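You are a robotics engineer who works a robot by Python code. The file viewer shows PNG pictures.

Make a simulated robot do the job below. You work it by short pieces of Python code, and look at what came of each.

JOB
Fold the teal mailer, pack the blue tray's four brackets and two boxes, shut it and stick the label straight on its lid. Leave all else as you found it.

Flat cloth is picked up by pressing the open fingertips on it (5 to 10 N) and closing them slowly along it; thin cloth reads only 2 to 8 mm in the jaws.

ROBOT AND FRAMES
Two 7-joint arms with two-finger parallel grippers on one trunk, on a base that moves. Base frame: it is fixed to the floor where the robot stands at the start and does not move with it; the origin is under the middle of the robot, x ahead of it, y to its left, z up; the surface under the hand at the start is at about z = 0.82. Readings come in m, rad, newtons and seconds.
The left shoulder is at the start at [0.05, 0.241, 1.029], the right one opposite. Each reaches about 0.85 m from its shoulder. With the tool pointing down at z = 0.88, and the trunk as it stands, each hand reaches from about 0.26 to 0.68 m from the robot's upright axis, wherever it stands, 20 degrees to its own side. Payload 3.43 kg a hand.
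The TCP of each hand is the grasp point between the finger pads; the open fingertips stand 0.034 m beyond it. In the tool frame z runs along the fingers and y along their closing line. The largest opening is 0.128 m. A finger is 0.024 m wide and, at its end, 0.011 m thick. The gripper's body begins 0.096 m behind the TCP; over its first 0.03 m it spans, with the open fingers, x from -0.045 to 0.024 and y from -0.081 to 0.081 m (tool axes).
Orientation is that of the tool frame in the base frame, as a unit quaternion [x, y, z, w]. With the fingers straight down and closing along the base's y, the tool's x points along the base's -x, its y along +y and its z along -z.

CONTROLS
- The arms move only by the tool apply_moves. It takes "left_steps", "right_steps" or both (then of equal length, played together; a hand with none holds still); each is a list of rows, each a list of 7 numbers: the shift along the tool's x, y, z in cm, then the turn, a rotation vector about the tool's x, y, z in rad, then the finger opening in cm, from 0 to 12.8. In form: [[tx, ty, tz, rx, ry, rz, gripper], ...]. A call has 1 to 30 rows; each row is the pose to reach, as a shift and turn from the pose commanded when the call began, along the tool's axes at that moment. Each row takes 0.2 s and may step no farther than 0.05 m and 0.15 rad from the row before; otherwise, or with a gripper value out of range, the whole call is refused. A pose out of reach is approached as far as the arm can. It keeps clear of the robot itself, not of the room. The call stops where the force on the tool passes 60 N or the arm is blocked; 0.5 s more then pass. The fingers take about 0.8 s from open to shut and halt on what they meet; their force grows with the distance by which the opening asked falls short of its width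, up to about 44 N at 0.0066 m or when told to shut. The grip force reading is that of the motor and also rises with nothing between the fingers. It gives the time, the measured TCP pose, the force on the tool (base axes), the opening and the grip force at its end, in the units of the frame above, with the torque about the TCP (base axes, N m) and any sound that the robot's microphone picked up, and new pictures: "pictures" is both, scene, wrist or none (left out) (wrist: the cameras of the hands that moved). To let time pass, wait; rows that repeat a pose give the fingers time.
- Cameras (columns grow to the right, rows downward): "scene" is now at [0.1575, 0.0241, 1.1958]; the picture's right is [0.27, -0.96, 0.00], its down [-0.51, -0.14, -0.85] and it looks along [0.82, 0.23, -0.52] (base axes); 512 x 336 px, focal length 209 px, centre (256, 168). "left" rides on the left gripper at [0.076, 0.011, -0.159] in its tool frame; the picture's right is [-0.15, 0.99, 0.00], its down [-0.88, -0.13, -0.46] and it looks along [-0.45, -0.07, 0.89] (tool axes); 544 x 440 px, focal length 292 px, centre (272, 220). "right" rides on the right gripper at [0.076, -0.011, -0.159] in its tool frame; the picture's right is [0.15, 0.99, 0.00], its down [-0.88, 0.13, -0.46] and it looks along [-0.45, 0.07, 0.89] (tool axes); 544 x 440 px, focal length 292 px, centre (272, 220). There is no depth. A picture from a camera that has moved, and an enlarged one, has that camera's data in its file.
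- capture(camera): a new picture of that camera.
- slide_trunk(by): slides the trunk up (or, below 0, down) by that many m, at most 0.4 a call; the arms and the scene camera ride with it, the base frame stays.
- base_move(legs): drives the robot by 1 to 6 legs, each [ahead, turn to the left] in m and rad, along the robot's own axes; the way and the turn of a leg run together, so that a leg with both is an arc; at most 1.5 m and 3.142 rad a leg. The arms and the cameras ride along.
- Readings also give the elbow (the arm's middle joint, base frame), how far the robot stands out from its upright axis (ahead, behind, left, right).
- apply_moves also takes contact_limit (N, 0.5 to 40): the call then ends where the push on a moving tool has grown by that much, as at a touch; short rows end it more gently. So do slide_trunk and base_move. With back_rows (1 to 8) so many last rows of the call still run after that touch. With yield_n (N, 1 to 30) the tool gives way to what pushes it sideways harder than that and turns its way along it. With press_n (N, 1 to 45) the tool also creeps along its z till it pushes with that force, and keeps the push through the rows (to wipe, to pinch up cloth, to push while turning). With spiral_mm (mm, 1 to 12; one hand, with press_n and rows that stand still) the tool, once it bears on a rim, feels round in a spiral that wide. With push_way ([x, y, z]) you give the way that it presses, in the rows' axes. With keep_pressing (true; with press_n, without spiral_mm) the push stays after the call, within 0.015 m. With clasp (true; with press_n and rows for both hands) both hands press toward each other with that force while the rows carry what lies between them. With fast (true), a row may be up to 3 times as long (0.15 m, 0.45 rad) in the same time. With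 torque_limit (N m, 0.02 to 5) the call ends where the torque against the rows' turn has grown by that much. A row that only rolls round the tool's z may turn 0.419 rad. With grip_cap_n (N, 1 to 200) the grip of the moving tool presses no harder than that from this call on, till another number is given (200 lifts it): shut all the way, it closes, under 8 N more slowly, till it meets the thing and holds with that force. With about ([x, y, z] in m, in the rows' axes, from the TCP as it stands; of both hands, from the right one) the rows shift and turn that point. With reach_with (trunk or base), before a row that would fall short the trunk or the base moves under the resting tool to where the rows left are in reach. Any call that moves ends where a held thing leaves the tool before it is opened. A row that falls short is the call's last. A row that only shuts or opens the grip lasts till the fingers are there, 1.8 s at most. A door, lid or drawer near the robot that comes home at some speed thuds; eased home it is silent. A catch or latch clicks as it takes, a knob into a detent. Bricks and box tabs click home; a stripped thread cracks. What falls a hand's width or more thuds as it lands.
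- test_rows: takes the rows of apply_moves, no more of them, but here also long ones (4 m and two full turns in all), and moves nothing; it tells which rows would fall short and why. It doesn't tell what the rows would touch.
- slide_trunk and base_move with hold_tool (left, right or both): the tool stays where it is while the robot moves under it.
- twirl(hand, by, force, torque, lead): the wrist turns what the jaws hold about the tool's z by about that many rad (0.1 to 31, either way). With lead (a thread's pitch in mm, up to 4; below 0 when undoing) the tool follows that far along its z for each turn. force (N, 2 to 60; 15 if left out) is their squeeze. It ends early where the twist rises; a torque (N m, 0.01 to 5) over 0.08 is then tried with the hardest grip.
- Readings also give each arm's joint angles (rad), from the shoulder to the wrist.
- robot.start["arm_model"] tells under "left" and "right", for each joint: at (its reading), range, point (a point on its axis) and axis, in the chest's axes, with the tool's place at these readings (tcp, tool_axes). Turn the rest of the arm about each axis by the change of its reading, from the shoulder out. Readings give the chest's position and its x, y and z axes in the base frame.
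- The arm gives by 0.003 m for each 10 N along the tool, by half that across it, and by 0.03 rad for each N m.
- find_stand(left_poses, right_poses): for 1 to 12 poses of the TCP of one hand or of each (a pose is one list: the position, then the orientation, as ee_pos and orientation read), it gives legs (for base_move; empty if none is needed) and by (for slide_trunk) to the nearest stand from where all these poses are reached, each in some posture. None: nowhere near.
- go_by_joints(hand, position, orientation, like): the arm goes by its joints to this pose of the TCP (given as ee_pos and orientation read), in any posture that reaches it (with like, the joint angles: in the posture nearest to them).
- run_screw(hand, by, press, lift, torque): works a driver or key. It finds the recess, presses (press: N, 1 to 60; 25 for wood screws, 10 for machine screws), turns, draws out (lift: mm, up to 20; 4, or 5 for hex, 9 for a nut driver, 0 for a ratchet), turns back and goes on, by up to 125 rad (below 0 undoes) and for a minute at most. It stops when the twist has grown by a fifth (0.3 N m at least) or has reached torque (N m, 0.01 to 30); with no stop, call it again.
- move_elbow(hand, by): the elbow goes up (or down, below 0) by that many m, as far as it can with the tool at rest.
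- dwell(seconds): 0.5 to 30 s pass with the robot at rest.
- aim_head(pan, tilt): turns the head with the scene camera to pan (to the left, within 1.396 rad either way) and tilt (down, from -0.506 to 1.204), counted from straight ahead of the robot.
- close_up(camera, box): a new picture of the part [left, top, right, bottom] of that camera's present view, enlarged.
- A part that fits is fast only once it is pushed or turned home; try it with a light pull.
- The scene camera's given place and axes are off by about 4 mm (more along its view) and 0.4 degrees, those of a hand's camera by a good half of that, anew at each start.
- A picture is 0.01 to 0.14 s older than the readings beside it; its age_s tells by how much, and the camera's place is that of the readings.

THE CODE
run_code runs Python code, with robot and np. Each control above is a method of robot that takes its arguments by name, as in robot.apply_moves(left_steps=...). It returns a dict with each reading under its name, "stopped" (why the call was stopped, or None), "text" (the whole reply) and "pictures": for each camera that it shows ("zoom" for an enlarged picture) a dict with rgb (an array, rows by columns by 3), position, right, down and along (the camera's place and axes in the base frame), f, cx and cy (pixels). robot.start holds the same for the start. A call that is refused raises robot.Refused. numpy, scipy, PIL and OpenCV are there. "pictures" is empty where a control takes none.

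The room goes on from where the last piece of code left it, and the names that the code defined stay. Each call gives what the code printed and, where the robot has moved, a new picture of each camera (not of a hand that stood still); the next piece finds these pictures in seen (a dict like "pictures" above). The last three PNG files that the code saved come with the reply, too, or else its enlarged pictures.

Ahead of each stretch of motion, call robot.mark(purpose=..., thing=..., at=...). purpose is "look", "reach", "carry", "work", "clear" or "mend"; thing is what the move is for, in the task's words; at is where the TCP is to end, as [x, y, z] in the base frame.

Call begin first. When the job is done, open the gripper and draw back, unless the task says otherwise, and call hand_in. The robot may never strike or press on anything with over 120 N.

Request:
begin()

```text
The code runs in /workdir/runs/start0.
t: 0.0
left_ee_pos: [0.3698, 0.3469, 0.9814]
left_orientation: [0.0, 1.0, 0.0, 0.0]
left_force: [0.3, -0.1, -0.5]
left_torque: [-0.02, 0.01, 0.0]
left_finger_gap: 0.1281
left_grip_force: 0.1
left_joint angles: [-0.227, 2.159, 0.522, 1.909, 2.189, -1.588, 0.569]
left_elbow: [0.1073, 0.495, 1.2003]
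right_ee_pos: [0.4369, -0.0542, 0.9778]
right_orientation: [0.0, 1.0, 0.0, 0.0]
right_force: [0.3, -0.1, -0.2]
right_torque: [0.02, -0.02, -0.03]
right_finger_gap: 0.1277
right_grip_force: 0.1
right_joint angles: [1.909, 0.332, -1.428, 1.531, -1.251, 1.827, -1.878]
right_elbow: [0.3316, -0.3228, 1.1315]
trunk travel left (down, up): [-0.2, 0.201]
robot x, y, heading: [-0.0012, -0.0001, 0.003]
stands out: [0.482, 0.28, 0.568, 0.386]
chest position: [-0.0007, -0.0008, 1.0285]
chest axes: [[1.0, 0.0, 0.0], [0.0, 1.0, 0.0], [0.0, 0.0, 1.0]]
head pan, tilt: [0.269, 0.552]
at 0 s; pictures: scene, right, left
```

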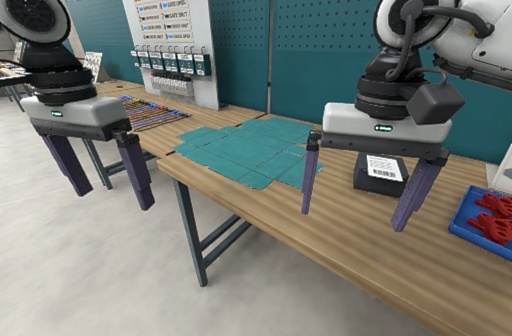

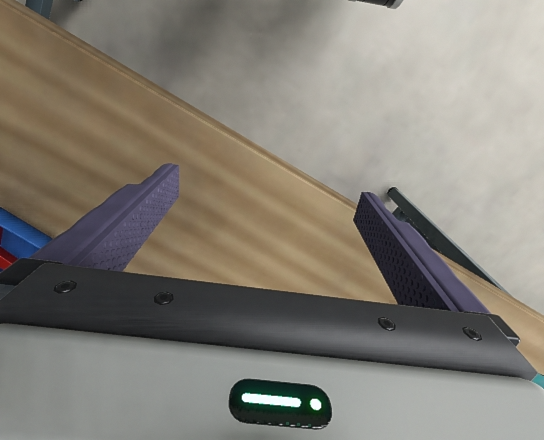

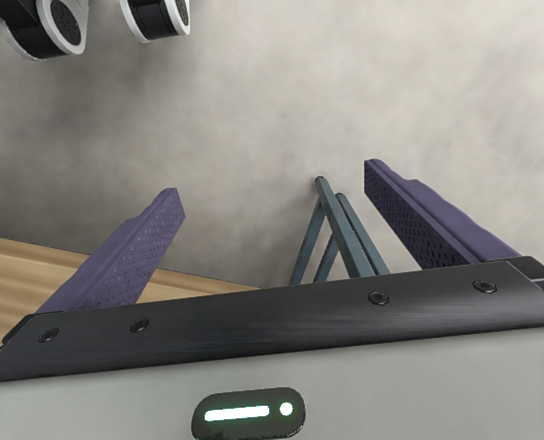

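```python
import json
print(robot.start.keys())
for k,v in robot.start.items():
    if k not in ('pictures','text'): print(k, v)
print({k:{kk:vv for kk,vv in v.items() if kk!='rgb'} for k,v in robot.start['pictures'].items()})
r=robot.close_up(camera='scene', box=[160,100,340,210])
r=robot.close_up(camera='scene', box=[330,130,512,270])
print([m for m in dir(robot) if not m.startswith('_')])
```

```text
dict_keys(['stopped', 'text', 't', 'left_ee_pos', 'left_orientation', 'left_force', 'left_torque', 'left_finger_gap', 'left_grip_force', 'left_joint angles', 'left_elbow', 'right_ee_pos', 'right_orientation', 'right_force', 'right_torque', 'right_finger_gap', 'right_grip_force', 'right_joint angles', 'right_elbow', 'trunk travel left (down, up)', 'robot x, y, heading', 'stands out', 'chest position', 'chest axes', 'head pan, tilt', 'pictures', 'arm_model'])
stopped None
t 0.0
left_ee_pos [0.3698, 0.3469, 0.9814]
left_orientation [0.0, 1.0, 0.0, 0.0]
left_force [0.3, -0.1, -0.5]
left_torque [-0.02, 0.01, 0.0]
left_finger_gap 0.1281
left_grip_force 0.1
left_joint angles [-0.227, 2.159, 0.522, 1.909, 2.189, -1.588, 0.569]
left_elbow [0.1073, 0.495, 1.2003]
right_ee_pos [0.4369, -0.0542, 0.9778]
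right_orientation [0.0, 1.0, 0.0, 0.0]
right_force [0.3, -0.1, -0.2]
right_torque [0.02, -0.02, -0.03]
right_finger_gap 0.1277
right_grip_force 0.1
right_joint angles [1.909, 0.332, -1.428, 1.531, -1.251, 1.827, -1.878]
right_elbow [0.3316, -0.3228, 1.1315]
trunk travel left (down, up) [-0.2, 0.201]
robot x, y, heading [-0.0012, -0.0001, 0.003]
stands out [0.482, 0.28, 0.568, 0.386]
chest position [-0.0007, -0.0008, 1.0285]
chest axes [[1.0, 0.0, 0.0], [0.0, 1.0, 0.0], [0.0, 0.0, 1.0]]
head pan, tilt [0.269, 0.552]
arm_model {'left': {'at': [-0.22707, 2.15967, 0.52203, 1.90904, 2.18917, -1.58808, 0.56828], 'range': [[-1.15192, 2.96706], [-0.40143, 2.56563], [-2.56563, 2.56563], [0.03491, 2.51327], [-2.86234, 2.86234], [-2.00713, 2.00713], [-3.00197, 3.00197]], 'point': [[0.05, 0.1767, 0.0], [0.05, 0.2411, 0.0], [0.0616, 0.3185, 0.0503], [0.1075, 0.4934, 0.1719], [0.197, 0.4557, 0.1852], [0.3691, 0.3461, 0.1888], [0.3691, 0.3461, 0.1338]], 'axis': [[0.0, -1.0, 0.0], [0.9743, 0.0, -0.225], [-0.125, -0.8316, -0.5412], [0.3236, 0.4815, -0.8146], [-0.8433, 0.5372, -0.0174], [-0.5373, -0.8434, -0.0003], [-0.0002, -0.0002, 1.0]], 'slides': [False, False, False, False, False, False, False], 'tcp': [0.3691, 0.3461, -0.0472], 'tool_axes': [[-1.0, -0.001, -0.0002], [-0.001, 1.0, 0.0002], [0.0002, 0.0002, -1.0]]}, 'right': {'at': [1.90956, 0.33196, -1.42768, 1.52978, -1.25088, 1.82806, -1.87815], 'range': [[-1.15192, 2.96706], [-0.40143, 2.56563], [-2.56563, 2.56563], [0.03491, 2.51327], [-2.86234, 2.86234], [-2.00713, 2.00713], [-3.00197, 3.00197]], 'point': [[0.05, -0.1768, 0.0], [0.05, -0.2412, 0.0], [0.1329, -0.2715, 0.0292], [0.3315, -0.3235, 0.1022], [0.3773, -0.2423, 0.1327], [0.4371, -0.0543, 0.1846], [0.4371, -0.0543, 0.1296]], 'axis': [[0.0, -1.0, 0.0], [0.3324, 0.0, -0.9432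], [0.8916, -0.3259, 0.3142], [-0.3728, -0.1348, 0.9181], [0.2932, 0.9216, 0.2544], [-0.9529, 0.3032, 0.0], [0.0, 0.0, -1.0]], 'slides': [False, False, False, False, False, False, False], 'tcp': [0.4371, -0.0543, -0.0514], 'tool_axes': [[-1.0, 0.0006, 0.0], [0.0006, 1.0, 0.0], [0.0, 0.0, -1.0]]}}
{'scene': {'position': array([0.1575, 0.0241, 1.1958]), 'right': array([ 0.2656, -0.9641,  0.    ]), 'down': array([-0.5056, -0.1393, -0.8515]), 'along': array([ 0.8209,  0.2261, -0.5244]), 'f': 208.9, 'cx': 256.0, 'cy': 168.0, 'age_s': 0.034}, 'right': {'position': array([ 0.3601, -0.0655,  1.1372]), 'right': array([-1.452e-01,  9.894e-01,  3.000e-04]), 'down': array([0.8807, 0.1292, 0.4558]), 'along': array([ 0.4509,  0.0664, -0.8901]), 'f': 291.9, 'cx': 272.0, 'cy': 220.0, 'age_s': 0.026}, 'left': {'position': array([0.2921, 0.3581, 1.1384]), 'right': array([1.440e-01, 9.896e-01, 5.000e-04]), 'down': array([ 0.8807, -0.1284,  0.4561]), 'along': array([ 0.4514, -0.0652, -0.8899]), 'f': 291.9, 'cx': 272.0, 'cy': 220.0, 'age_s': 0.03}}
['Refused', 'start']
at 0 s; pictures: 002_zoom.png, 003_zoom.png
```

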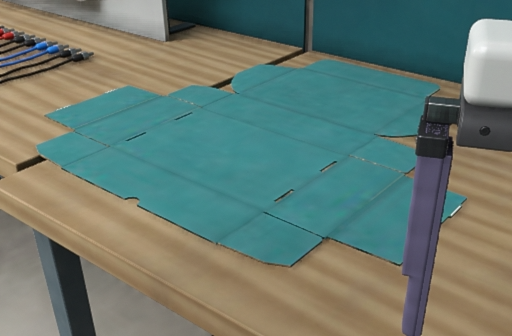

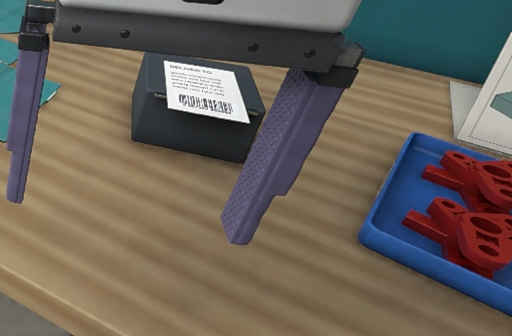

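```python
from PIL import Image, ImageDraw
import cv2
from scipy.spatial.transform import Rotation as R
def ray(p,u,v):
    d=p['along']+p['right']*(u-p['cx'])/p['f']+p['down']*(v-p['cy'])/p['f']
    return d/np.linalg.norm(d)
def hit(p,u,v,z=0.82):
    d=ray(p,u,v); t=(z-p['position'][2])/d[2]
    return p['position']+t*d
def proj(p,X):
    d=np.asarray(X)-p['position']
    z=d@p['along']
    return np.array([p['cx']+p['f']*(d@p['right'])/z, p['cy']+p['f']*(d@p['down'])/z])
P0=robot.start['pictures']['scene']
for uv in [(158,165),(300,248),(440,327),(175,150),(262,189),(207,127),(275,119),(325,165),(380,168),(449,228)]:
    print(uv, hit(P0,*uv).round(3))
robot.mark(purpose='look', thing='blue tray', at=[0.4369,-0.0542,0.9778])
r=robot.aim_head(pan=-0.55, tilt=0.55)
print(r['text'])
P1=r['pictures']['scene']
```

```text
(158, 165) [0.674 0.523 0.82 ]
(300, 248) [0.459 0.011 0.82 ]
(440, 327) [ 0.372 -0.21   0.82 ]
(175, 150) [0.792 0.534 0.82 ]
(262, 189) [0.637 0.138 0.82 ]
(207, 127) [1.06  0.529 0.82 ]
(275, 119) [1.273 0.222 0.82 ]
(325, 165) [ 0.83  -0.042  0.82 ]
(380, 168) [ 0.859 -0.224  0.82 ]
(449, 228) [ 0.608 -0.32   0.82 ]
t: 1.6
left_ee_pos: [0.3698, 0.3469, 0.9814]
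left_orientation: [0.0, 1.0, 0.0, 0.0]
left_force: [-0.1, 0.2, -0.1]
left_torque: [0.0, -0.01, -0.01]
left_finger_gap: 0.1281
left_grip_force: 0.0
left_joint angles: [-0.227, 2.159, 0.522, 1.909, 2.189, -1.588, 0.569]
left_elbow: [0.1073, 0.495, 1.2003]
right_ee_pos: [0.4369, -0.0542, 0.9778]
right_orientation: [0.0, 1.0, 0.0, 0.0]
right_force: [-0.2, -0.1, 0.6]
right_torque: [0.01, -0.03, 0.01]
right_finger_gap: 0.1277
right_grip_force: 0.1
right_joint angles: [1.909, 0.332, -1.428, 1.531, -1.251, 1.827, -1.878]
right_elbow: [0.3316, -0.3228, 1.1315]
trunk travel left (down, up): [-0.2, 0.201]
robot x, y, heading: [-0.0012, -0.0001, 0.003]
stands out: [0.482, 0.28, 0.568, 0.386]
chest position: [-0.0007, -0.0008, 1.0284]
chest axes: [[1.0, 0.0, 0.0], [0.0, 1.0, 0.0], [0.0, 0.0, 1.0]]
head pan, tilt: [-0.55, 0.55]
at 2 s; pictures: scene
```

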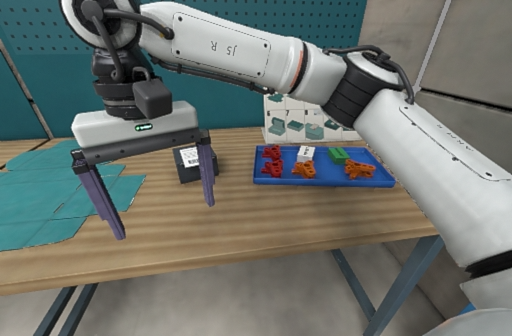

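```python
r=robot.close_up(camera='scene', box=[250,85,380,150])
r=robot.close_up(camera='scene', box=[245,130,400,200])
r=robot.close_up(camera='scene', box=[155,130,245,195])
for uv in [(0,286),(200,260),(436,229),(254,184),(394,186),(257,146),(370,149),(180,183),(217,177)]:
    print(uv, hit(P1,*uv).round(3))
```

```text
(0, 286) [0.565 0.235 0.82 ]
(200, 260) [ 0.429 -0.088  0.82 ]
(436, 229) [ 0.219 -0.584  0.82 ]
(254, 184) [ 0.594 -0.314  0.82 ]
(394, 186) [ 0.364 -0.67   0.82 ]
(257, 146) [ 0.818 -0.464  0.82 ]
(370, 149) [ 0.555 -0.839  0.82 ]
(180, 183) [ 0.718 -0.122  0.82 ]
(217, 177) [ 0.689 -0.232  0.82 ]
at 2 s; pictures: 006_zoom.png, 007_zoom.png, 008_zoom.png
```

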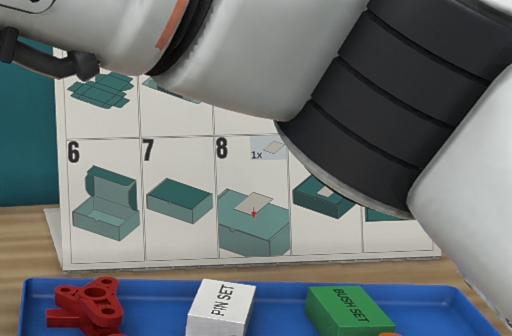

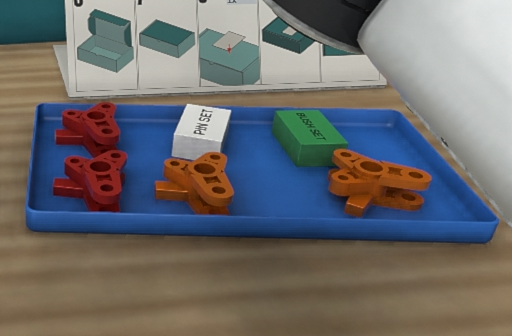

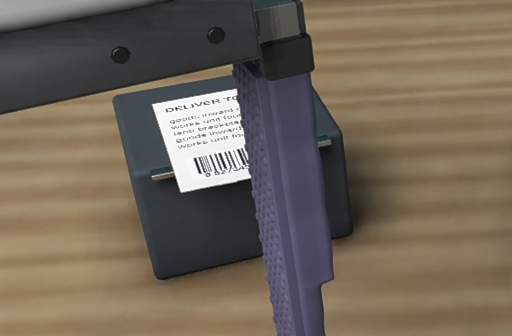

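```python
import os
print(os.listdir('.'))
im=Image.open('002_zoom.png'); print(im.size, im.info)
def loadpic(fn):
    im=Image.open(fn); return im
TH=np.radians(-22.3)
U=np.array([np.cos(TH),np.sin(TH),0]); W=np.array([-np.sin(TH),np.cos(TH),0])
def topview(p,c,eu,ew,ur,wr,z=0.82,res=0.001,grid=0.05,fn=None):
    # image: up = +eu, left = +ew
    us=np.arange(ur[1],ur[0],-res); ws=np.arange(wr[1],wr[0],-res)
    WW,UU=np.meshgrid(ws,us)
    X=np.asarray(c)[None,None,:]*np.array([1,1,0])+UU[...,None]*eu+WW[...,None]*ew; X[...,2]=z
    d=X-p['position']; zz=d@p['along']
    mx=(p['cx']+p['f']*(d@p['right'])/zz-0.5).astype(np.float32); my=(p['cy']+p['f']*(d@p['down'])/zz-0.5).astype(np.float32)
    mx[zz<=0]=-10
    out=cv2.remap(np.ascontiguousarray(p['rgb']),mx,my,cv2.INTER_CUBIC)
    im=Image.fromarray(out); dr=ImageDraw.Draw(im)
    if grid:
        for u in np.arange(np.ceil(ur[0]/grid)*grid,ur[1],grid):
            y=(ur[1]-u)/res; dr.line([(0,y),(8,y)],fill=(255,255,0)); dr.text((10,y-5),'%.2f'%u,fill=(255,255,0))
            for w in np.arange(np.ceil(wr[0]/grid)*grid,wr[1],grid):
                x=(wr[1]-w)/res; dr.ellipse([x-1,y-1,x+1,y+1],fill=(255,255,0))
        for w in np.arange(np.ceil(wr[0]/grid)*grid,wr[1],grid):
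            x=(wr[1]-w)/res; dr.line([(x,0),(x,8)],fill=(255,255,0)); dr.text((x-12,10),'%.2f'%w,fill=(255,255,0))
    if fn: im.save(fn)
    return im
Z0=dict(P0); s=512/180
Z0.update(rgb=np.array(im.convert('RGB')))
print(Z0['rgb'].shape)
print(hit(P0,202,286,0)@U,hit(P0,202,286,0)@W)
topview(P0,[0,0,0],U,W,(0.35,1.25),(0.0,1.0),fn='top0.png')
topview(P1,[0,0,0],U,W,(0.35,1.25),(-0.65,0.55),fn='top1.png')
```

```text
['now.json', '.link', '.new', '.mark', '.shown', 'printed.txt', 'pics']
Traceback (most recent call last):
  File "code4", line 4, in <module>
    im=Image.open('002_zoom.png'); print(im.size, im.info)
FileNotFoundError: [Errno 2] No such file or directory: '002_zoom.png'
at 2 s; pictures: none, as the robot has not moved
```

```python
print(os.listdir('pics'))
im=Image.open('pics/002_zoom.png'); print(im.size, im.info)
TH=np.radians(-22.3)
U=np.array([np.cos(TH),np.sin(TH),0]); W=np.array([-np.sin(TH),np.cos(TH),0])
def topview(p,c,eu,ew,ur,wr,z=0.82,res=0.001,grid=0.05,fn=None):
    us=np.arange(ur[1],ur[0],-res); ws=np.arange(wr[1],wr[0],-res)
    WW,UU=np.meshgrid(ws,us)
    X=np.asarray(c,float)[None,None,:]*np.array([1,1,0])+UU[...,None]*eu+WW[...,None]*ew; X[...,2]=z
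    d=X-p['position']; zz=d@p['along']
    mx=(p['cx']+p['f']*(d@p['right'])/zz-0.5).astype(np.float32); my=(p['cy']+p['f']*(d@p['down'])/zz-0.5).astype(np.float32)
    mx[zz<=0]=-10
    out=cv2.remap(np.ascontiguousarray(p['rgb']),mx,my,cv2.INTER_CUBIC)
    im=Image.fromarray(out); dr=ImageDraw.Draw(im)
    if grid:
        for u in np.arange(np.ceil(ur[0]/grid)*grid,ur[1],grid):
            y=(ur[1]-u)/res; dr.line([(0,y),(8,y)],fill=(255,255,0)); dr.text((10,y-5),'%.2f'%u,fill=(255,255,0))
            for w in np.arange(np.ceil(wr[0]/grid)*grid,wr[1],grid):
                x=(wr[1]-w)/res; dr.ellipse([x-1,y-1,x+1,y+1],fill=(255,255,0))
        for w in np.arange(np.ceil(wr[0]/grid)*grid,wr[1],grid):
            x=(wr[1]-w)/res; dr.line([(x,0),(x,8)],fill=(255,255,0)); dr.text((x-12,10),'%.2f'%w,fill=(255,255,0))
    if fn: im.save(fn)
    return im
print(hit(P0,202,286,0)@U,hit(P0,202,286,0)@W)
topview(P0,[0,0,0],U,W,(0.35,1.25),(0.0,1.0),fn='top0.png')
topview(P1,[0,0,0],U,W,(0.35,1.25),(-0.65,0.55),fn='top1.png')
```

```text
['001_scene.png', '001_right.png', '007_zoom.json', '005_right.png', '008_zoom.png', '000_scene.png', '003_zoom.json', '000_left.json', '001_right.json', '000_left.png', '002_zoom.json', '005_right.json', '000_scene.json', '007_zoom.png', '005_scene.png', '008_zoom.json', '005_scene.json', '000_right.png', '001_left.png', '001_left.json', '006_zoom.json', '006_zoom.png', '004_scene.json', '005_left.json', '004_scene.png', '005_left.png', '003_zoom.png', '002_zoom.png', '001_scene.json', '000_right.json']
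(512, 336) {}
0.4710861959507155 0.7291424416863069
at 2 s; pictures: top0.png, top1.png
```

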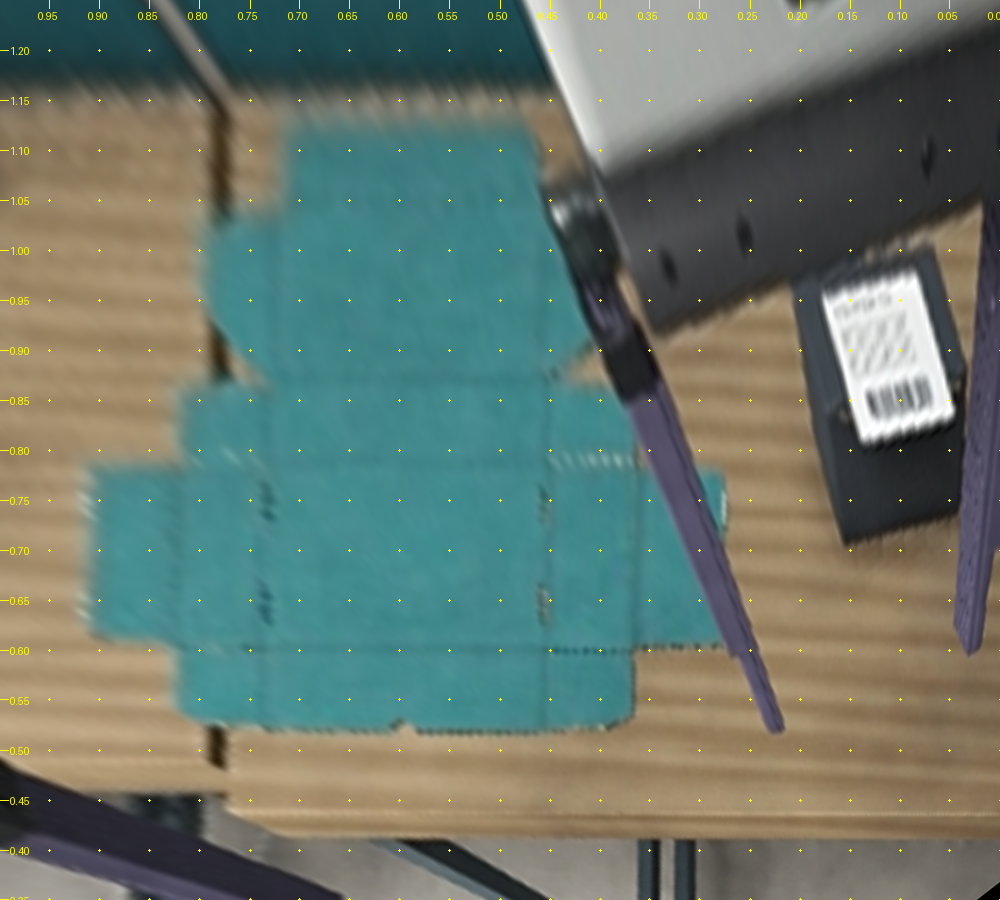

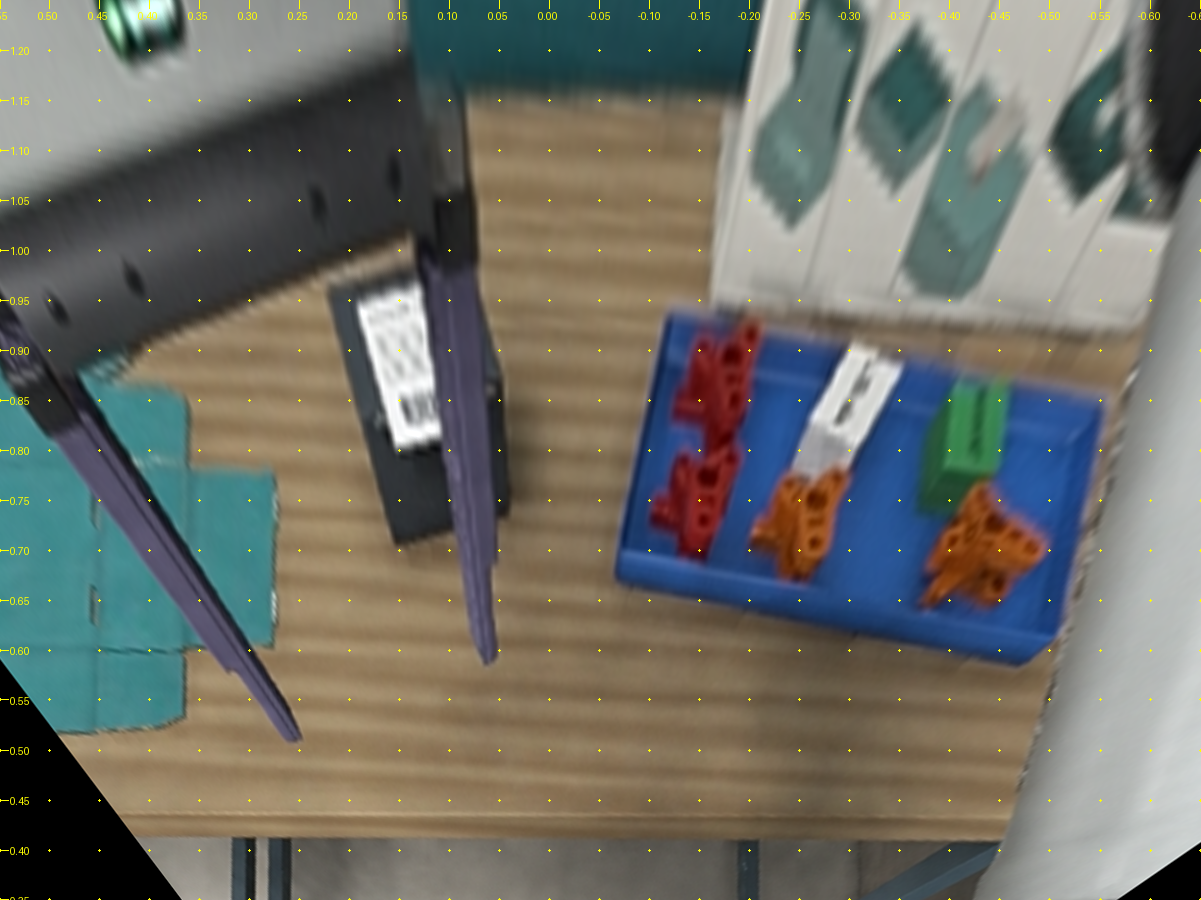

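```python
def loadp(name):
    j=json.load(open('pics/%s.json'%name)); 
    return j
print(loadp('002_zoom'))
PL=robot.start['pictures']['left']; PR=robot.start['pictures']['right']
for uv in [(60,55),(160,40),(320,178)]:
    print(uv, hit(PL,*uv,0.0).round(3), hit(PL,*uv,0.05).round(3), hit(PL,*uv,0.9).round(3))
for uv in [(375,5),(392,190)]:
    print(uv, hit(PR,*uv,0.0).round(3), hit(PR,*uv,0.1).round(3))
r=robot.close_up(camera='left', box=[0,0,272,110])
r=robot.close_up(camera='scene', box=[0,150,160,260])
print(r['pictures']['zoom'].keys())
print(open('now.json').read()[:1500])
```

```text
{'position': [0.1575, 0.0241, 1.1958], 'right': [0.2656, -0.9641, 0.0], 'down': [-0.5056, -0.1393, -0.8515], 'along': [0.8209, 0.2261, -0.5244], 'f': 594.1, 'cx': 273.1, 'cy': 205.0, 'age_s': 0.034}
(60, 55) [ 0.142 -0.347  0.   ] [ 0.149 -0.316  0.05 ] [0.261 0.21  0.9  ]
(160, 40) [0.149 0.003 0.   ] [0.156 0.018 0.05 ] [0.262 0.284 0.9  ]
(320, 178) [0.707 0.496 0.   ] [0.689 0.49  0.05 ] [0.379 0.387 0.9  ]
(375, 5) [0.129 0.232 0.   ] [0.149 0.206 0.1  ]
(392, 190) [0.725 0.493 0.   ] [0.693 0.444 0.1  ]
dict_keys(['position', 'right', 'down', 'along', 'f', 'cx', 'cy', 'age_s', 'rgb'])
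{"scene": "pics/005_scene", "right": "pics/005_right", "left": "pics/005_left"}
at 2 s; pictures: 009_zoom.png, 010_zoom.png
```

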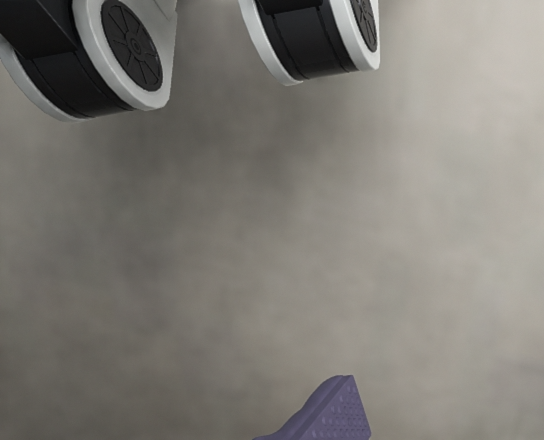

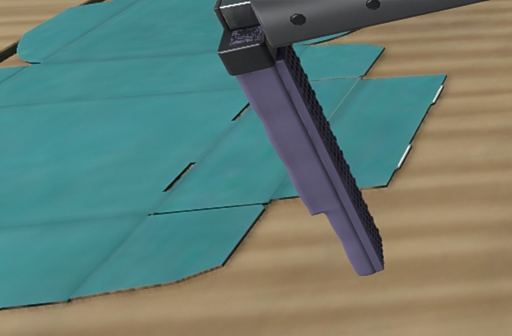

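```python
r=robot.close_up(camera='scene', box=[15,205,95,257])
r=robot.close_up(camera='scene', box=[85,165,165,217])
r=robot.close_up(camera='scene', box=[0,135,85,190])
```

```text
at 2 s; pictures: 011_zoom.png, 012_zoom.png, 013_zoom.png
```

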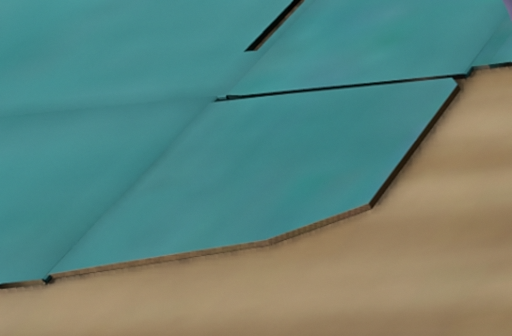

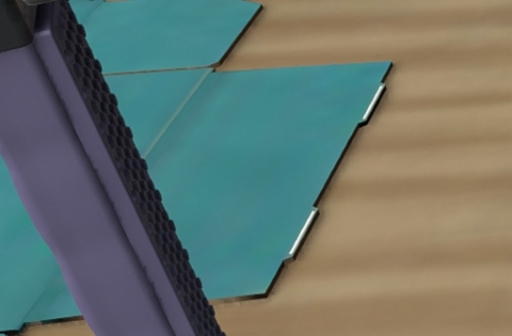

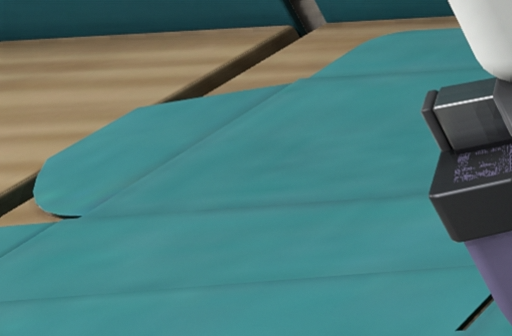

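```python
r=robot.close_up(camera='scene', box=[90,195,150,245])
r=robot.close_up(camera='scene', box=[180,165,240,215])
r=robot.close_up(camera='right', box=[110,150,210,230])
```

```text
at 2 s; pictures: 014_zoom.png, 015_zoom.png, 016_zoom.png
```

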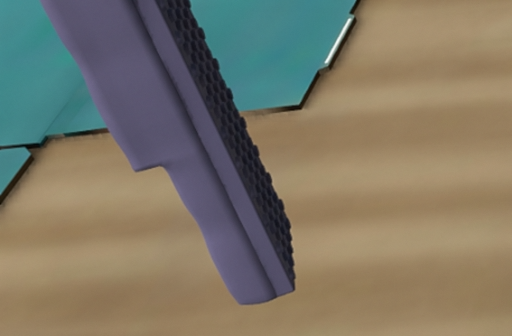

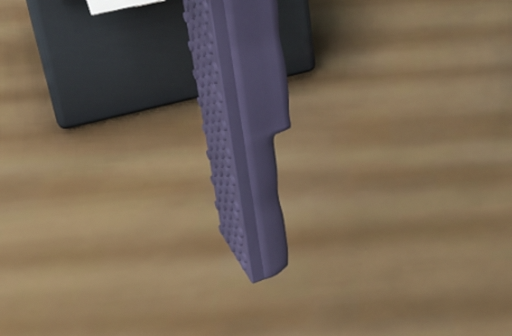

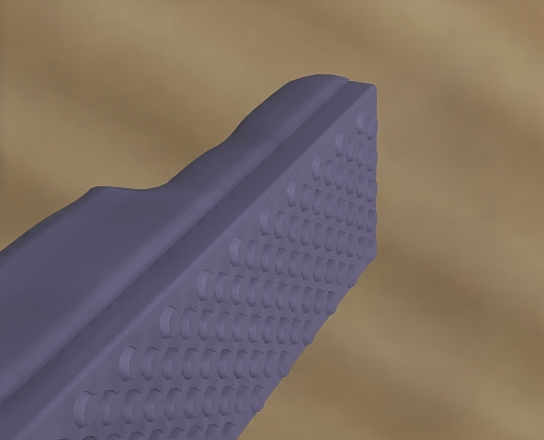

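```python
def show(r,keys=('t','stopped')):
    s=[]
    for h in ('left','right'):
        if h+'_ee_pos' in r:
            s.append('%s pos %s F %s T %s gap %.4f gf %.1f'%(h[0],np.round(r[h+'_ee_pos'],4).tolist(),r.get(h+'_force'),r.get(h+'_torque'),r[h+'_finger_gap'],r[h+'_grip_force']))
    print('t',r.get('t'),'stopped',r.get('stopped')); print('\n'.join(s))
tgt=0.17*U+0.58*W
robot.mark(purpose='reach', thing='teal mailer', at=[float(tgt[0]+0.40),float(tgt[1]-0.2),0.98])
r=robot.base_move(legs=[[0.08*1.179,1.179],[0.386,0],[0.12*np.pi/2,-np.pi/2]])
print(r['text'])
robot.mark(purpose='look', thing='teal mailer', at=r['right_ee_pos'])
r=robot.aim_head(pan=0.0, tilt=0.75)
P2=r['pictures']['scene']; last=r
print({k:v for k,v in P2.items() if k!='rgb'})
```

```text
t: 10.9
left_ee_pos: [0.8393, 0.6638, 0.98]
left_orientation: [0.191, 0.982, 0.001, 0.0]
left_force: [0.3, 0.0, 0.2]
left_torque: [0.02, -0.01, 0.03]
left_finger_gap: 0.1281
left_grip_force: 0.1
left_joint angles: [-0.227, 2.159, 0.522, 1.909, 2.189, -1.588, 0.567]
left_elbow: [0.655, 0.8964, 1.1991]
right_ee_pos: [0.7522, 0.2658, 0.9776]
right_orientation: [0.192, 0.981, -0.001, 0.0]
right_force: [0.4, 0.3, 0.0]
right_torque: [0.0, -0.04, -0.03]
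right_finger_gap: 0.1277
right_grip_force: 0.1
right_joint angles: [1.909, 0.332, -1.426, 1.529, -1.251, 1.829, -1.88]
right_elbow: [0.5504, 0.0543, 1.1302]
trunk travel left (down, up): [-0.2, 0.201]
robot x, y, heading: [0.3673, 0.4843, -0.384]
stands out: [0.483, 0.28, 0.568, 0.386]
chest position: [0.3678, 0.4834, 1.0293]
chest axes: [[0.9264, -0.3766, -0.0002], [0.3766, 0.9264, 0.0001], [0.0002, -0.0002, 1.0]]
head pan, tilt: [-0.55, 0.55]
{'position': array([0.5104, 0.4238, 1.1785]), 'right': array([-0.3777, -0.9259,  0.    ]), 'down': array([-0.631 ,  0.2574, -0.7318]), 'along': array([ 0.6776, -0.2764, -0.6815]), 'f': 208.9, 'cx': 256.0, 'cy': 168.0, 'age_s': 0.031}
at 12 s; pictures: scene, right, left
```

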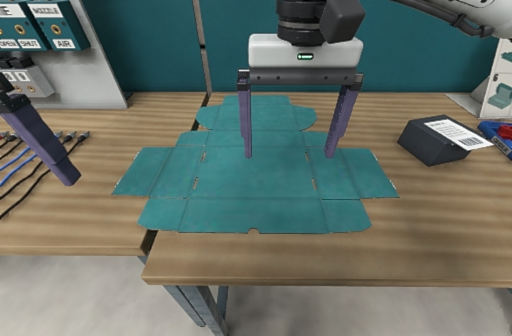

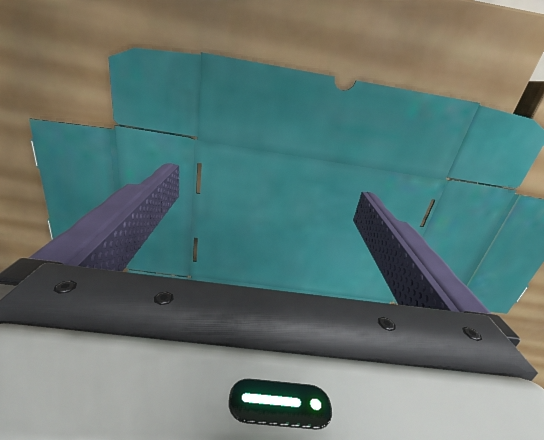

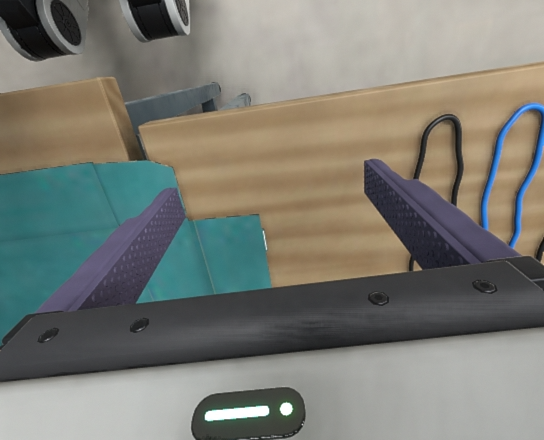

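```python
S2=dict(seen)
def zoom(cam,box):
    return robot.close_up(camera=cam, box=list(box))['pictures']['zoom']
def mosaic(cam,boxes,c,eu,ew,ur,wr,z,res,fn=None,grid=0.05):
    out=None
    for b in boxes:
        p=zoom(cam,b)
        a=np.array(topview(p,c,eu,ew,ur,wr,z=z,res=res,grid=None))
        m=cv2.erode((a.sum(2)>0).astype(np.uint8),np.ones((7,7)))>0
        if out is None: out=np.zeros_like(a)
        out[m]=a[m]
    im=Image.fromarray(out); dr=ImageDraw.Draw(im)
    if grid:
        for u in np.arange(np.ceil(ur[0]/grid)*grid,ur[1],grid):
            y=(ur[1]-u)/res; dr.text((2,y-5),'%.2f'%u,fill=(255,255,0))
            for w in np.arange(np.ceil(wr[0]/grid)*grid,wr[1],grid):
                x=(wr[1]-w)/res; dr.ellipse([x-1,y-1,x+1,y+1],fill=(255,255,0))
        for w in np.arange(np.ceil(wr[0]/grid)*grid,wr[1],grid):
            x=(wr[1]-w)/res; dr.text((x-12,2),'%.2f'%w,fill=(255,255,0))
    if fn: im.save(fn)
    return im
mosaic('scene',[[100,130,270,242],[240,130,410,242],[180,80,330,178]],[0,0,0],U,W,(0.40,1.18),(0.22,0.98),0.823,0.0008,fn='topS.png')
mosaic('right',[[0,20,290,254],[254,60,544,294],[0,130,290,364]],[0,0,0],U,W,(0.48,0.86),(0.22,0.98),0.823,0.0008,fn='topR.png')
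topview(S2['left'],[0,0,0],U,W,(0.40,0.86),(0.5,1.26),z=0.823,res=0.0008,fn='topL.png')
```

```text
at 12 s; pictures: topS.png, topR.png, topL.png
```

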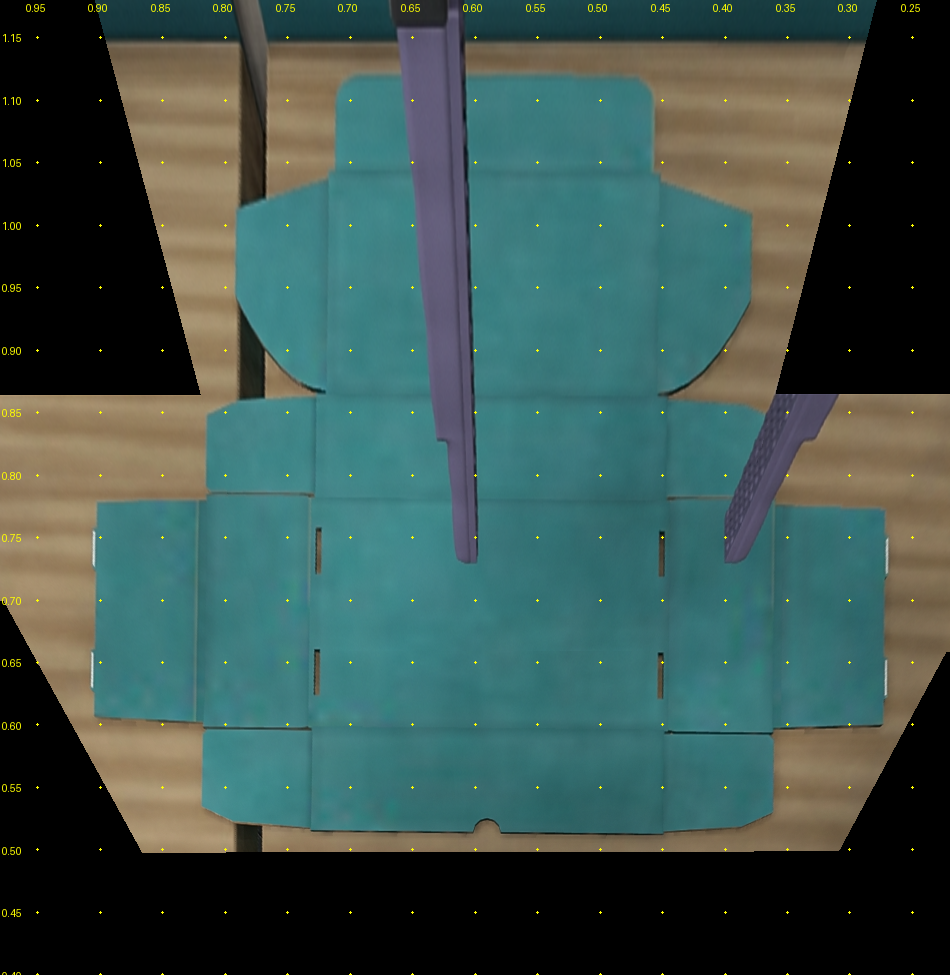

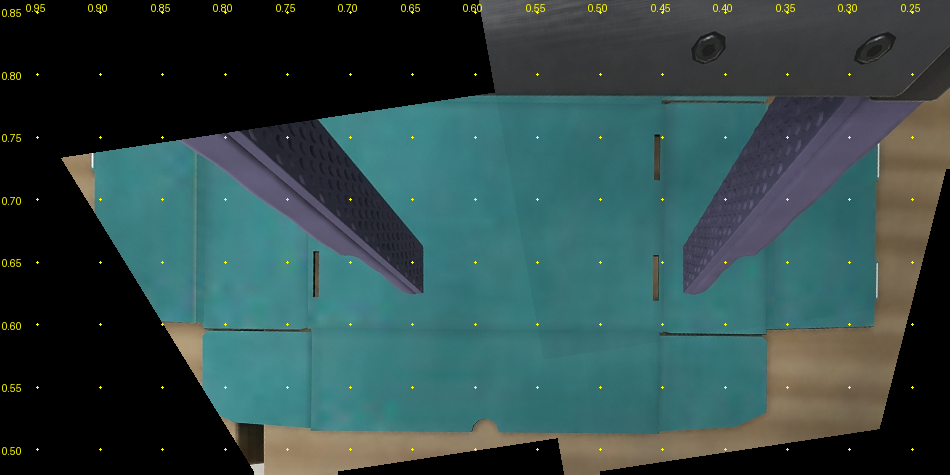

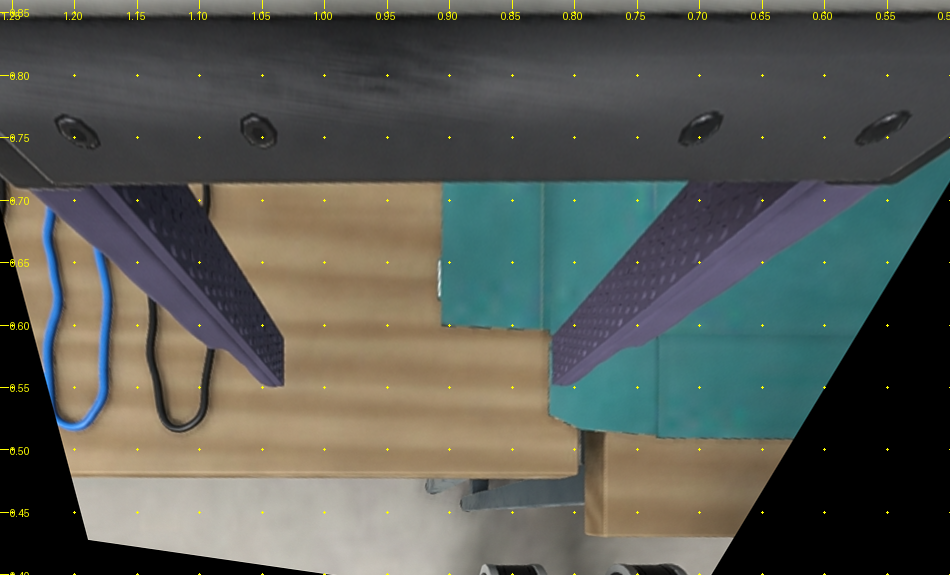

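```python
from scipy.optimize import least_squares
from scipy.spatial.transform import Slerp
def tri(obs):
    A=np.zeros((3,3)); b=np.zeros(3)
    for o,d in obs:
        M=np.eye(3)-np.outer(d,d); A+=M; b+=M@o
    X=np.linalg.solve(A,b)
    return X,[float(np.linalg.norm(np.cross(X-o,d))) for o,d in obs]
def uw(u,w,z=0.823): return u*U+w*W+np.array([0,0,z])
def rr(p,X): d=X-p['position']; return (p['position'],d/np.linalg.norm(d))
def px(x,y,u1,w1,res=0.0008): return uw(u1-y*res,w1-x*res)
# same features in the rectified views: slot centres, ear corners, inner-wall corners
pairs=[((317,672),(316,274)),((661,675),(656,278)),((662,553),(657,157)),((773,813),(767,412)),((311,830),(311,430)),((664,834),(660,432)),((883,725),(874,326))]
for a,b in pairs:
    X,e=tri([rr(S2['scene'],px(*a,1.18,0.98)),rr(S2['right'],px(*b,0.86,0.98))]); print('S-R',round(X@U,4),round(X@W,4),round(X[2],4),np.round(e,4))
X,e=tri([rr(S2['scene'],px(95,717,1.18,0.98)),rr(S2['left'],px(442,325,0.86,1.26))]); print('S-L',X@U,X@W,X[2],e)
X,e=tri([rr(S2['right'],px(311,430,0.86,0.98)),rr(S2['left'],px(658,436,0.86,1.26))]); print('R-L',X@U,X@W,X[2],e)
AM=robot.start['arm_model']
def fk(h,q,full=False):
    m=AM[h]; Rm=np.eye(3); t=np.zeros(3); pts=[]
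    for i in range(7):
        p=np.array(m['point'][i]); a=np.array(m['axis'][i]); a=a/np.linalg.norm(a)
        pts.append(Rm@p+t)
        Ri=R.from_rotvec(a*(q[i]-m['at'][i])).as_matrix()
        t=t+Rm@(p-Ri@p); Rm=Rm@Ri
    T=np.array(m['tool_axes']).T
    res=(Rm@np.array(m['tcp'])+t, Rm@T)
    return res+(pts,) if full else res
for h in ('left','right'):
    p,Rm,pts=fk(h,last[h+'_joint angles'],True)
    print(h,p.round(3),np.linalg.norm(pts[3]-pts[1]),np.linalg.norm(pts[5]-pts[3]),np.linalg.norm(p-pts[5]))
    print(np.round([fk(h,np.zeros(7),True)[2]],3))
```

```text
S-R 0.6396 0.7252 0.826 [0. 0.]
S-R 0.635 0.4549 0.8288 [0.0015 0.0015]
S-R 0.7284 0.4548 0.8311 [0.0014 0.0014]
S-R 0.53 0.3636 0.8222 [0.0022 0.0022]
S-R 0.516 0.7312 0.823 [0. 0.]
S-R 0.5139 0.45 0.8215 [0.0017 0.0017]
S-R 0.5991 0.2773 0.823 [0.0028 0.0028]
S-L 0.6040129365809285 0.90513667669195 0.8213904270788973 [0.0030680701567427438, 0.003068070156742904]
R-L 0.5138366497262246 0.7322691584348846 0.8207118012358017 [0.002181249737250542, 0.0021812497372505845]
left [ 0.369  0.346 -0.047] 0.3106624374729273 0.30069496143346647 0.23599999999999732
[[[ 0.05   0.177  0.   ]
  [ 0.05   0.241  0.   ]
  [ 0.05   0.241 -0.093]
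  [ 0.07   0.241 -0.31 ]
  [ 0.05   0.241 -0.406]
  [ 0.05   0.241 -0.61 ]
  [ 0.05   0.241 -0.665]]]
right [ 0.437 -0.054 -0.051] 0.31058071273247073 0.30068215770536133 0.23600000000000002
[[[ 0.05  -0.177  0.   ]
  [ 0.05  -0.241  0.   ]
  [ 0.05  -0.241 -0.093]
  [ 0.07  -0.241 -0.31 ]
  [ 0.05  -0.241 -0.406]
  [ 0.05  -0.241 -0.61 ]
  [ 0.05  -0.241 -0.665]]]
at 12 s; pictures: none, as the robot has not moved
```

```python
class Frame:
    def __init__(s,o,th): s.o=np.array(o,float); s.th=th; s.R=R.from_rotvec([0,0,th]).as_matrix()
    def p(s,v): return s.o+s.R@np.array(v,float)
    def inv(s,p): return s.R.T@(np.array(p,float)-s.o)
    def v(s,v): return s.R@np.array(v,float)
    def iv(s,v): return s.R.T@np.array(v,float)
B=Frame(uw(0.6870,0.5910,0.82),np.radians(-22.75))
def Rx(d): return R.from_rotvec([np.radians(d),0,0]).as_matrix()
def Ry(d): return R.from_rotvec([0,np.radians(d),0]).as_matrix()
def Rz(d): return R.from_rotvec([0,0,np.radians(d)]).as_matrix()
DOWN0=np.array([[1,0,0],[0,-1,0],[0,0,-1.]])   # camera side toward +X
def ori(head,back=0,left=0):
    """tool down, camera heading head; body leaning back (toward -X) and left (+Y), degrees; box axes"""
    return Rx(-left)@Ry(-back)@Rz(head)@DOWN0
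def meas(h,r=None):
    r=r or last
    return np.array(r[h+'_ee_pos']), R.from_quat(r[h+'_orientation']).as_matrix()
cmd={h:meas(h) for h in ('left','right')}; gap={'left':12.8,'right':12.8}
def pose(p,Rb,at=(0,0,0),F=None):
    """world pose of the TCP with tool point `at` on box point p"""
    F=F or B
    Rw=F.R@Rb
    return F.p(p)-Rw@np.array(at,float), Rw
def torows(h,poses,gaps):
    p0,R0=cmd[h]; rows=[]
    for (p,Rm),g in zip(poses,gaps):
        rows.append([float(x) for x in list(R0.T@(p-p0)*100)+list(R.from_matrix(R0.T@Rm).as_rotvec())+[min(12.8,max(0,g))]])
    return rows
def dense(h,wps,blend=0.03):
    """wps: list of (pose, gap cm or None) -> dense smooth samples"""
    P=[cmd[h][0]];Q=[cmd[h][1]];G=[gap[h]]
    for (p,Rm),g in wps:
        P.append(p);Q.append(Rm);G.append(G[-1] if g is None else g)
    ps=[];qs=[];gs=[]
    for i in range(len(P)-1):
        rv=R.from_matrix(Q[i].T@Q[i+1]).as_rotvec()
        L=max(np.linalg.norm(P[i+1]-P[i]),np.linalg.norm(rv)/3,abs(G[i+1]-G[i])/100*0.5,0.002)
        n=int(np.ceil(L/0.001))
        for t in np.arange(n)/n:
            ps.append(P[i]+t*(P[i+1]-P[i])); qs.append(R.from_matrix(Q[i]@R.from_rotvec(rv*t).as_matrix()).as_quat()); gs.append(G[i]+t*(G[i+1]-G[i]))
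    ps.append(P[-1]);qs.append(R.from_matrix(Q[-1]).as_quat());gs.append(G[-1])
    ps=np.array(ps);qs=np.array(qs);gs=np.array(gs)
    for i in range(1,len(qs)):
        if qs[i]@qs[i-1]<0: qs[i]*=-1
    k=int(blend/0.001)
    if k>0:
        A=np.c_[ps,qs]; out=A.copy(); n=len(A)
        for i in range(n):
            w=min(k,i,n-1-i); out[i]=A[i-w:i+w+1].mean(0)
        ps=out[:,:3]; qs=out[:,3:]/np.linalg.norm(out[:,3:],axis=1)[:,None]
    return ps,qs,gs
def ease(n):
    if n<4: return np.arange(1,n+1)/n
    w=np.ones(n); w[0]=0.55; w[-1]=0.4
    if n>7: w[-2]=0.75
    return np.cumsum(w)/w.sum()
def plan(wp,step=0.04,blend=0.03,n=None):
    D={h:dense(h,w,blend) for h,w in wp.items()}
    if n is None:
        n=1
        while True:
            s=np.diff(np.r_[0,ease(n)]).max()
            if all((len(d[0])-1)*0.001*s<=step for d in D.values()): break
            n+=1
    out={}
    for h,(ps,qs,gs) in D.items():
        f=ease(n)*(len(ps)-1); i=np.minimum(f.astype(int),len(ps)-2); a=(f-i)[:,None]
        pp=ps[i]*(1-a)+ps[i+1]*a; qq=qs[i]*(1-a)+qs[i+1]*a; gg=gs[i]*(1-a[:,0])+gs[i+1]*a[:,0]
        out[h]=([(p,R.from_quat(q).as_matrix()) for p,q in zip(pp,qq)],list(gg))
    return out
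def rep(r=None,F=None):
    r=r or last; F=F or B
    print('t',r.get('t'),'stopped:',r.get('stopped'))
    for h in ('left','right'):
        if h+'_ee_pos' not in r: continue
        p,Rm=meas(h,r)
        print(' %s box %s F %s T %s gap %.4f gf %.1f q %s'%(h[0],(F.inv(p)*1000).round(1).tolist(),F.iv(r[h+'_force']).round(1).tolist(),F.iv(r[h+'_torque']).round(2).tolist(),r[h+'_finger_gap'],r[h+'_grip_force'],np.round(r[h+'_joint angles'],2).tolist()))
    known=('t:','left_','right_','trunk','robot x','stands','chest','head pan')
    for l in r['text'].split('\n'):
        if l.strip() and not l.startswith(known): print('  >',l)
def run(pl,**kw):
    global last
    n=len(next(iter(pl.values()))[0]); i=0
    nch=int(np.ceil(n/30)); sz=int(np.ceil(n/nch))
    while i<n:
        j=min(n,i+sz)
        args={h+'_steps':torows(h,v[0][i:j],v[1][i:j]) for h,v in pl.items()}
        r=robot.apply_moves(**args,**kw); last=r
        soft=r['stopped'] or any(k in kw for k in ('press_n','yield_n'))
        for h,v in pl.items():
            gap[h]=v[1][j-1]
            m=meas(h,r)
            if soft or np.linalg.norm(m[0]-v[0][j-1][0])>0.012: cmd[h]=m
            else: cmd[h]=v[0][j-1]
        if r['stopped']: break
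        i=j
    return r
def go(left=None,right=None,step=0.04,blend=0.03,n=None,**kw):
    wp={h:w for h,w in (('left',left),('right',right)) if w}
    r=run(plan(wp,step,blend,n),**kw); rep(r); return r
def test(left=None,right=None):
    args={}
    for h,w in (('left',left),('right',right)):
        if w: args[h+'_steps']=torows(h,[x[0] for x in w],[gap[h] if x[1] is None else x[1] for x in w])
    r=robot.test_rows(**args); print(r['text']); return r
def mark(purpose,thing,ps): robot.mark(purpose=purpose,thing=thing,at=[float(x) for x in (ps[0] if isinstance(ps,tuple) else ps)])
TIP=0.034
Bd=Frame(B.p([-0.105,0,0]),B.th)
Rhold=ori(180,back=15)
hp=lambda F,z: pose([0.005,-0.08,z],Rhold,(0.012,0,TIP),F)
print(Rhold.round(2))
test(right=[(hp(B,0.012),9),(hp(Bd,0.003),9)])
o90=ori(90,back=3); print(o90.round(2))
test(left=[(pose([-0.25,0.15,0.10],ori(135)),12.8),(pose([-0.18+0.064,0.09,0.034],o90,F=Bd),12.8),(pose([0.0,0.09,0.09],o90,F=Bd),12.8),
  (pose([0.1,0.14,0.12],ori(45,back=10),F=Bd),12.8),(pose([0.256,0.14,0.0],ori(0,back=15),(-0.012,0,TIP),F=Bd),12.8),(pose([0.20,0.135,0.11],ori(0,back=45),F=Bd),0),(pose([0.06,0.135,0.14],ori(0,back=80),F=Bd),0)])
```

```text
[[-0.97  0.    0.26]
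 [ 0.    1.    0.  ]
 [-0.26  0.   -0.97]]
every row is in reach
[[ 0.    1.    0.05]
 [ 1.   -0.    0.  ]
 [ 0.    0.05 -1.  ]]
left hand would fall short: row 3, 4, 5, 6, 7 (row 3: joint 1, 2 at its end (1 is at the shoulder); short by 0.064 m and 0.0 rad; another posture of the arm reaches the last pose; with reach_with the robot looks for a place from which the rows are in reach)
at 12 s; pictures: scene
```

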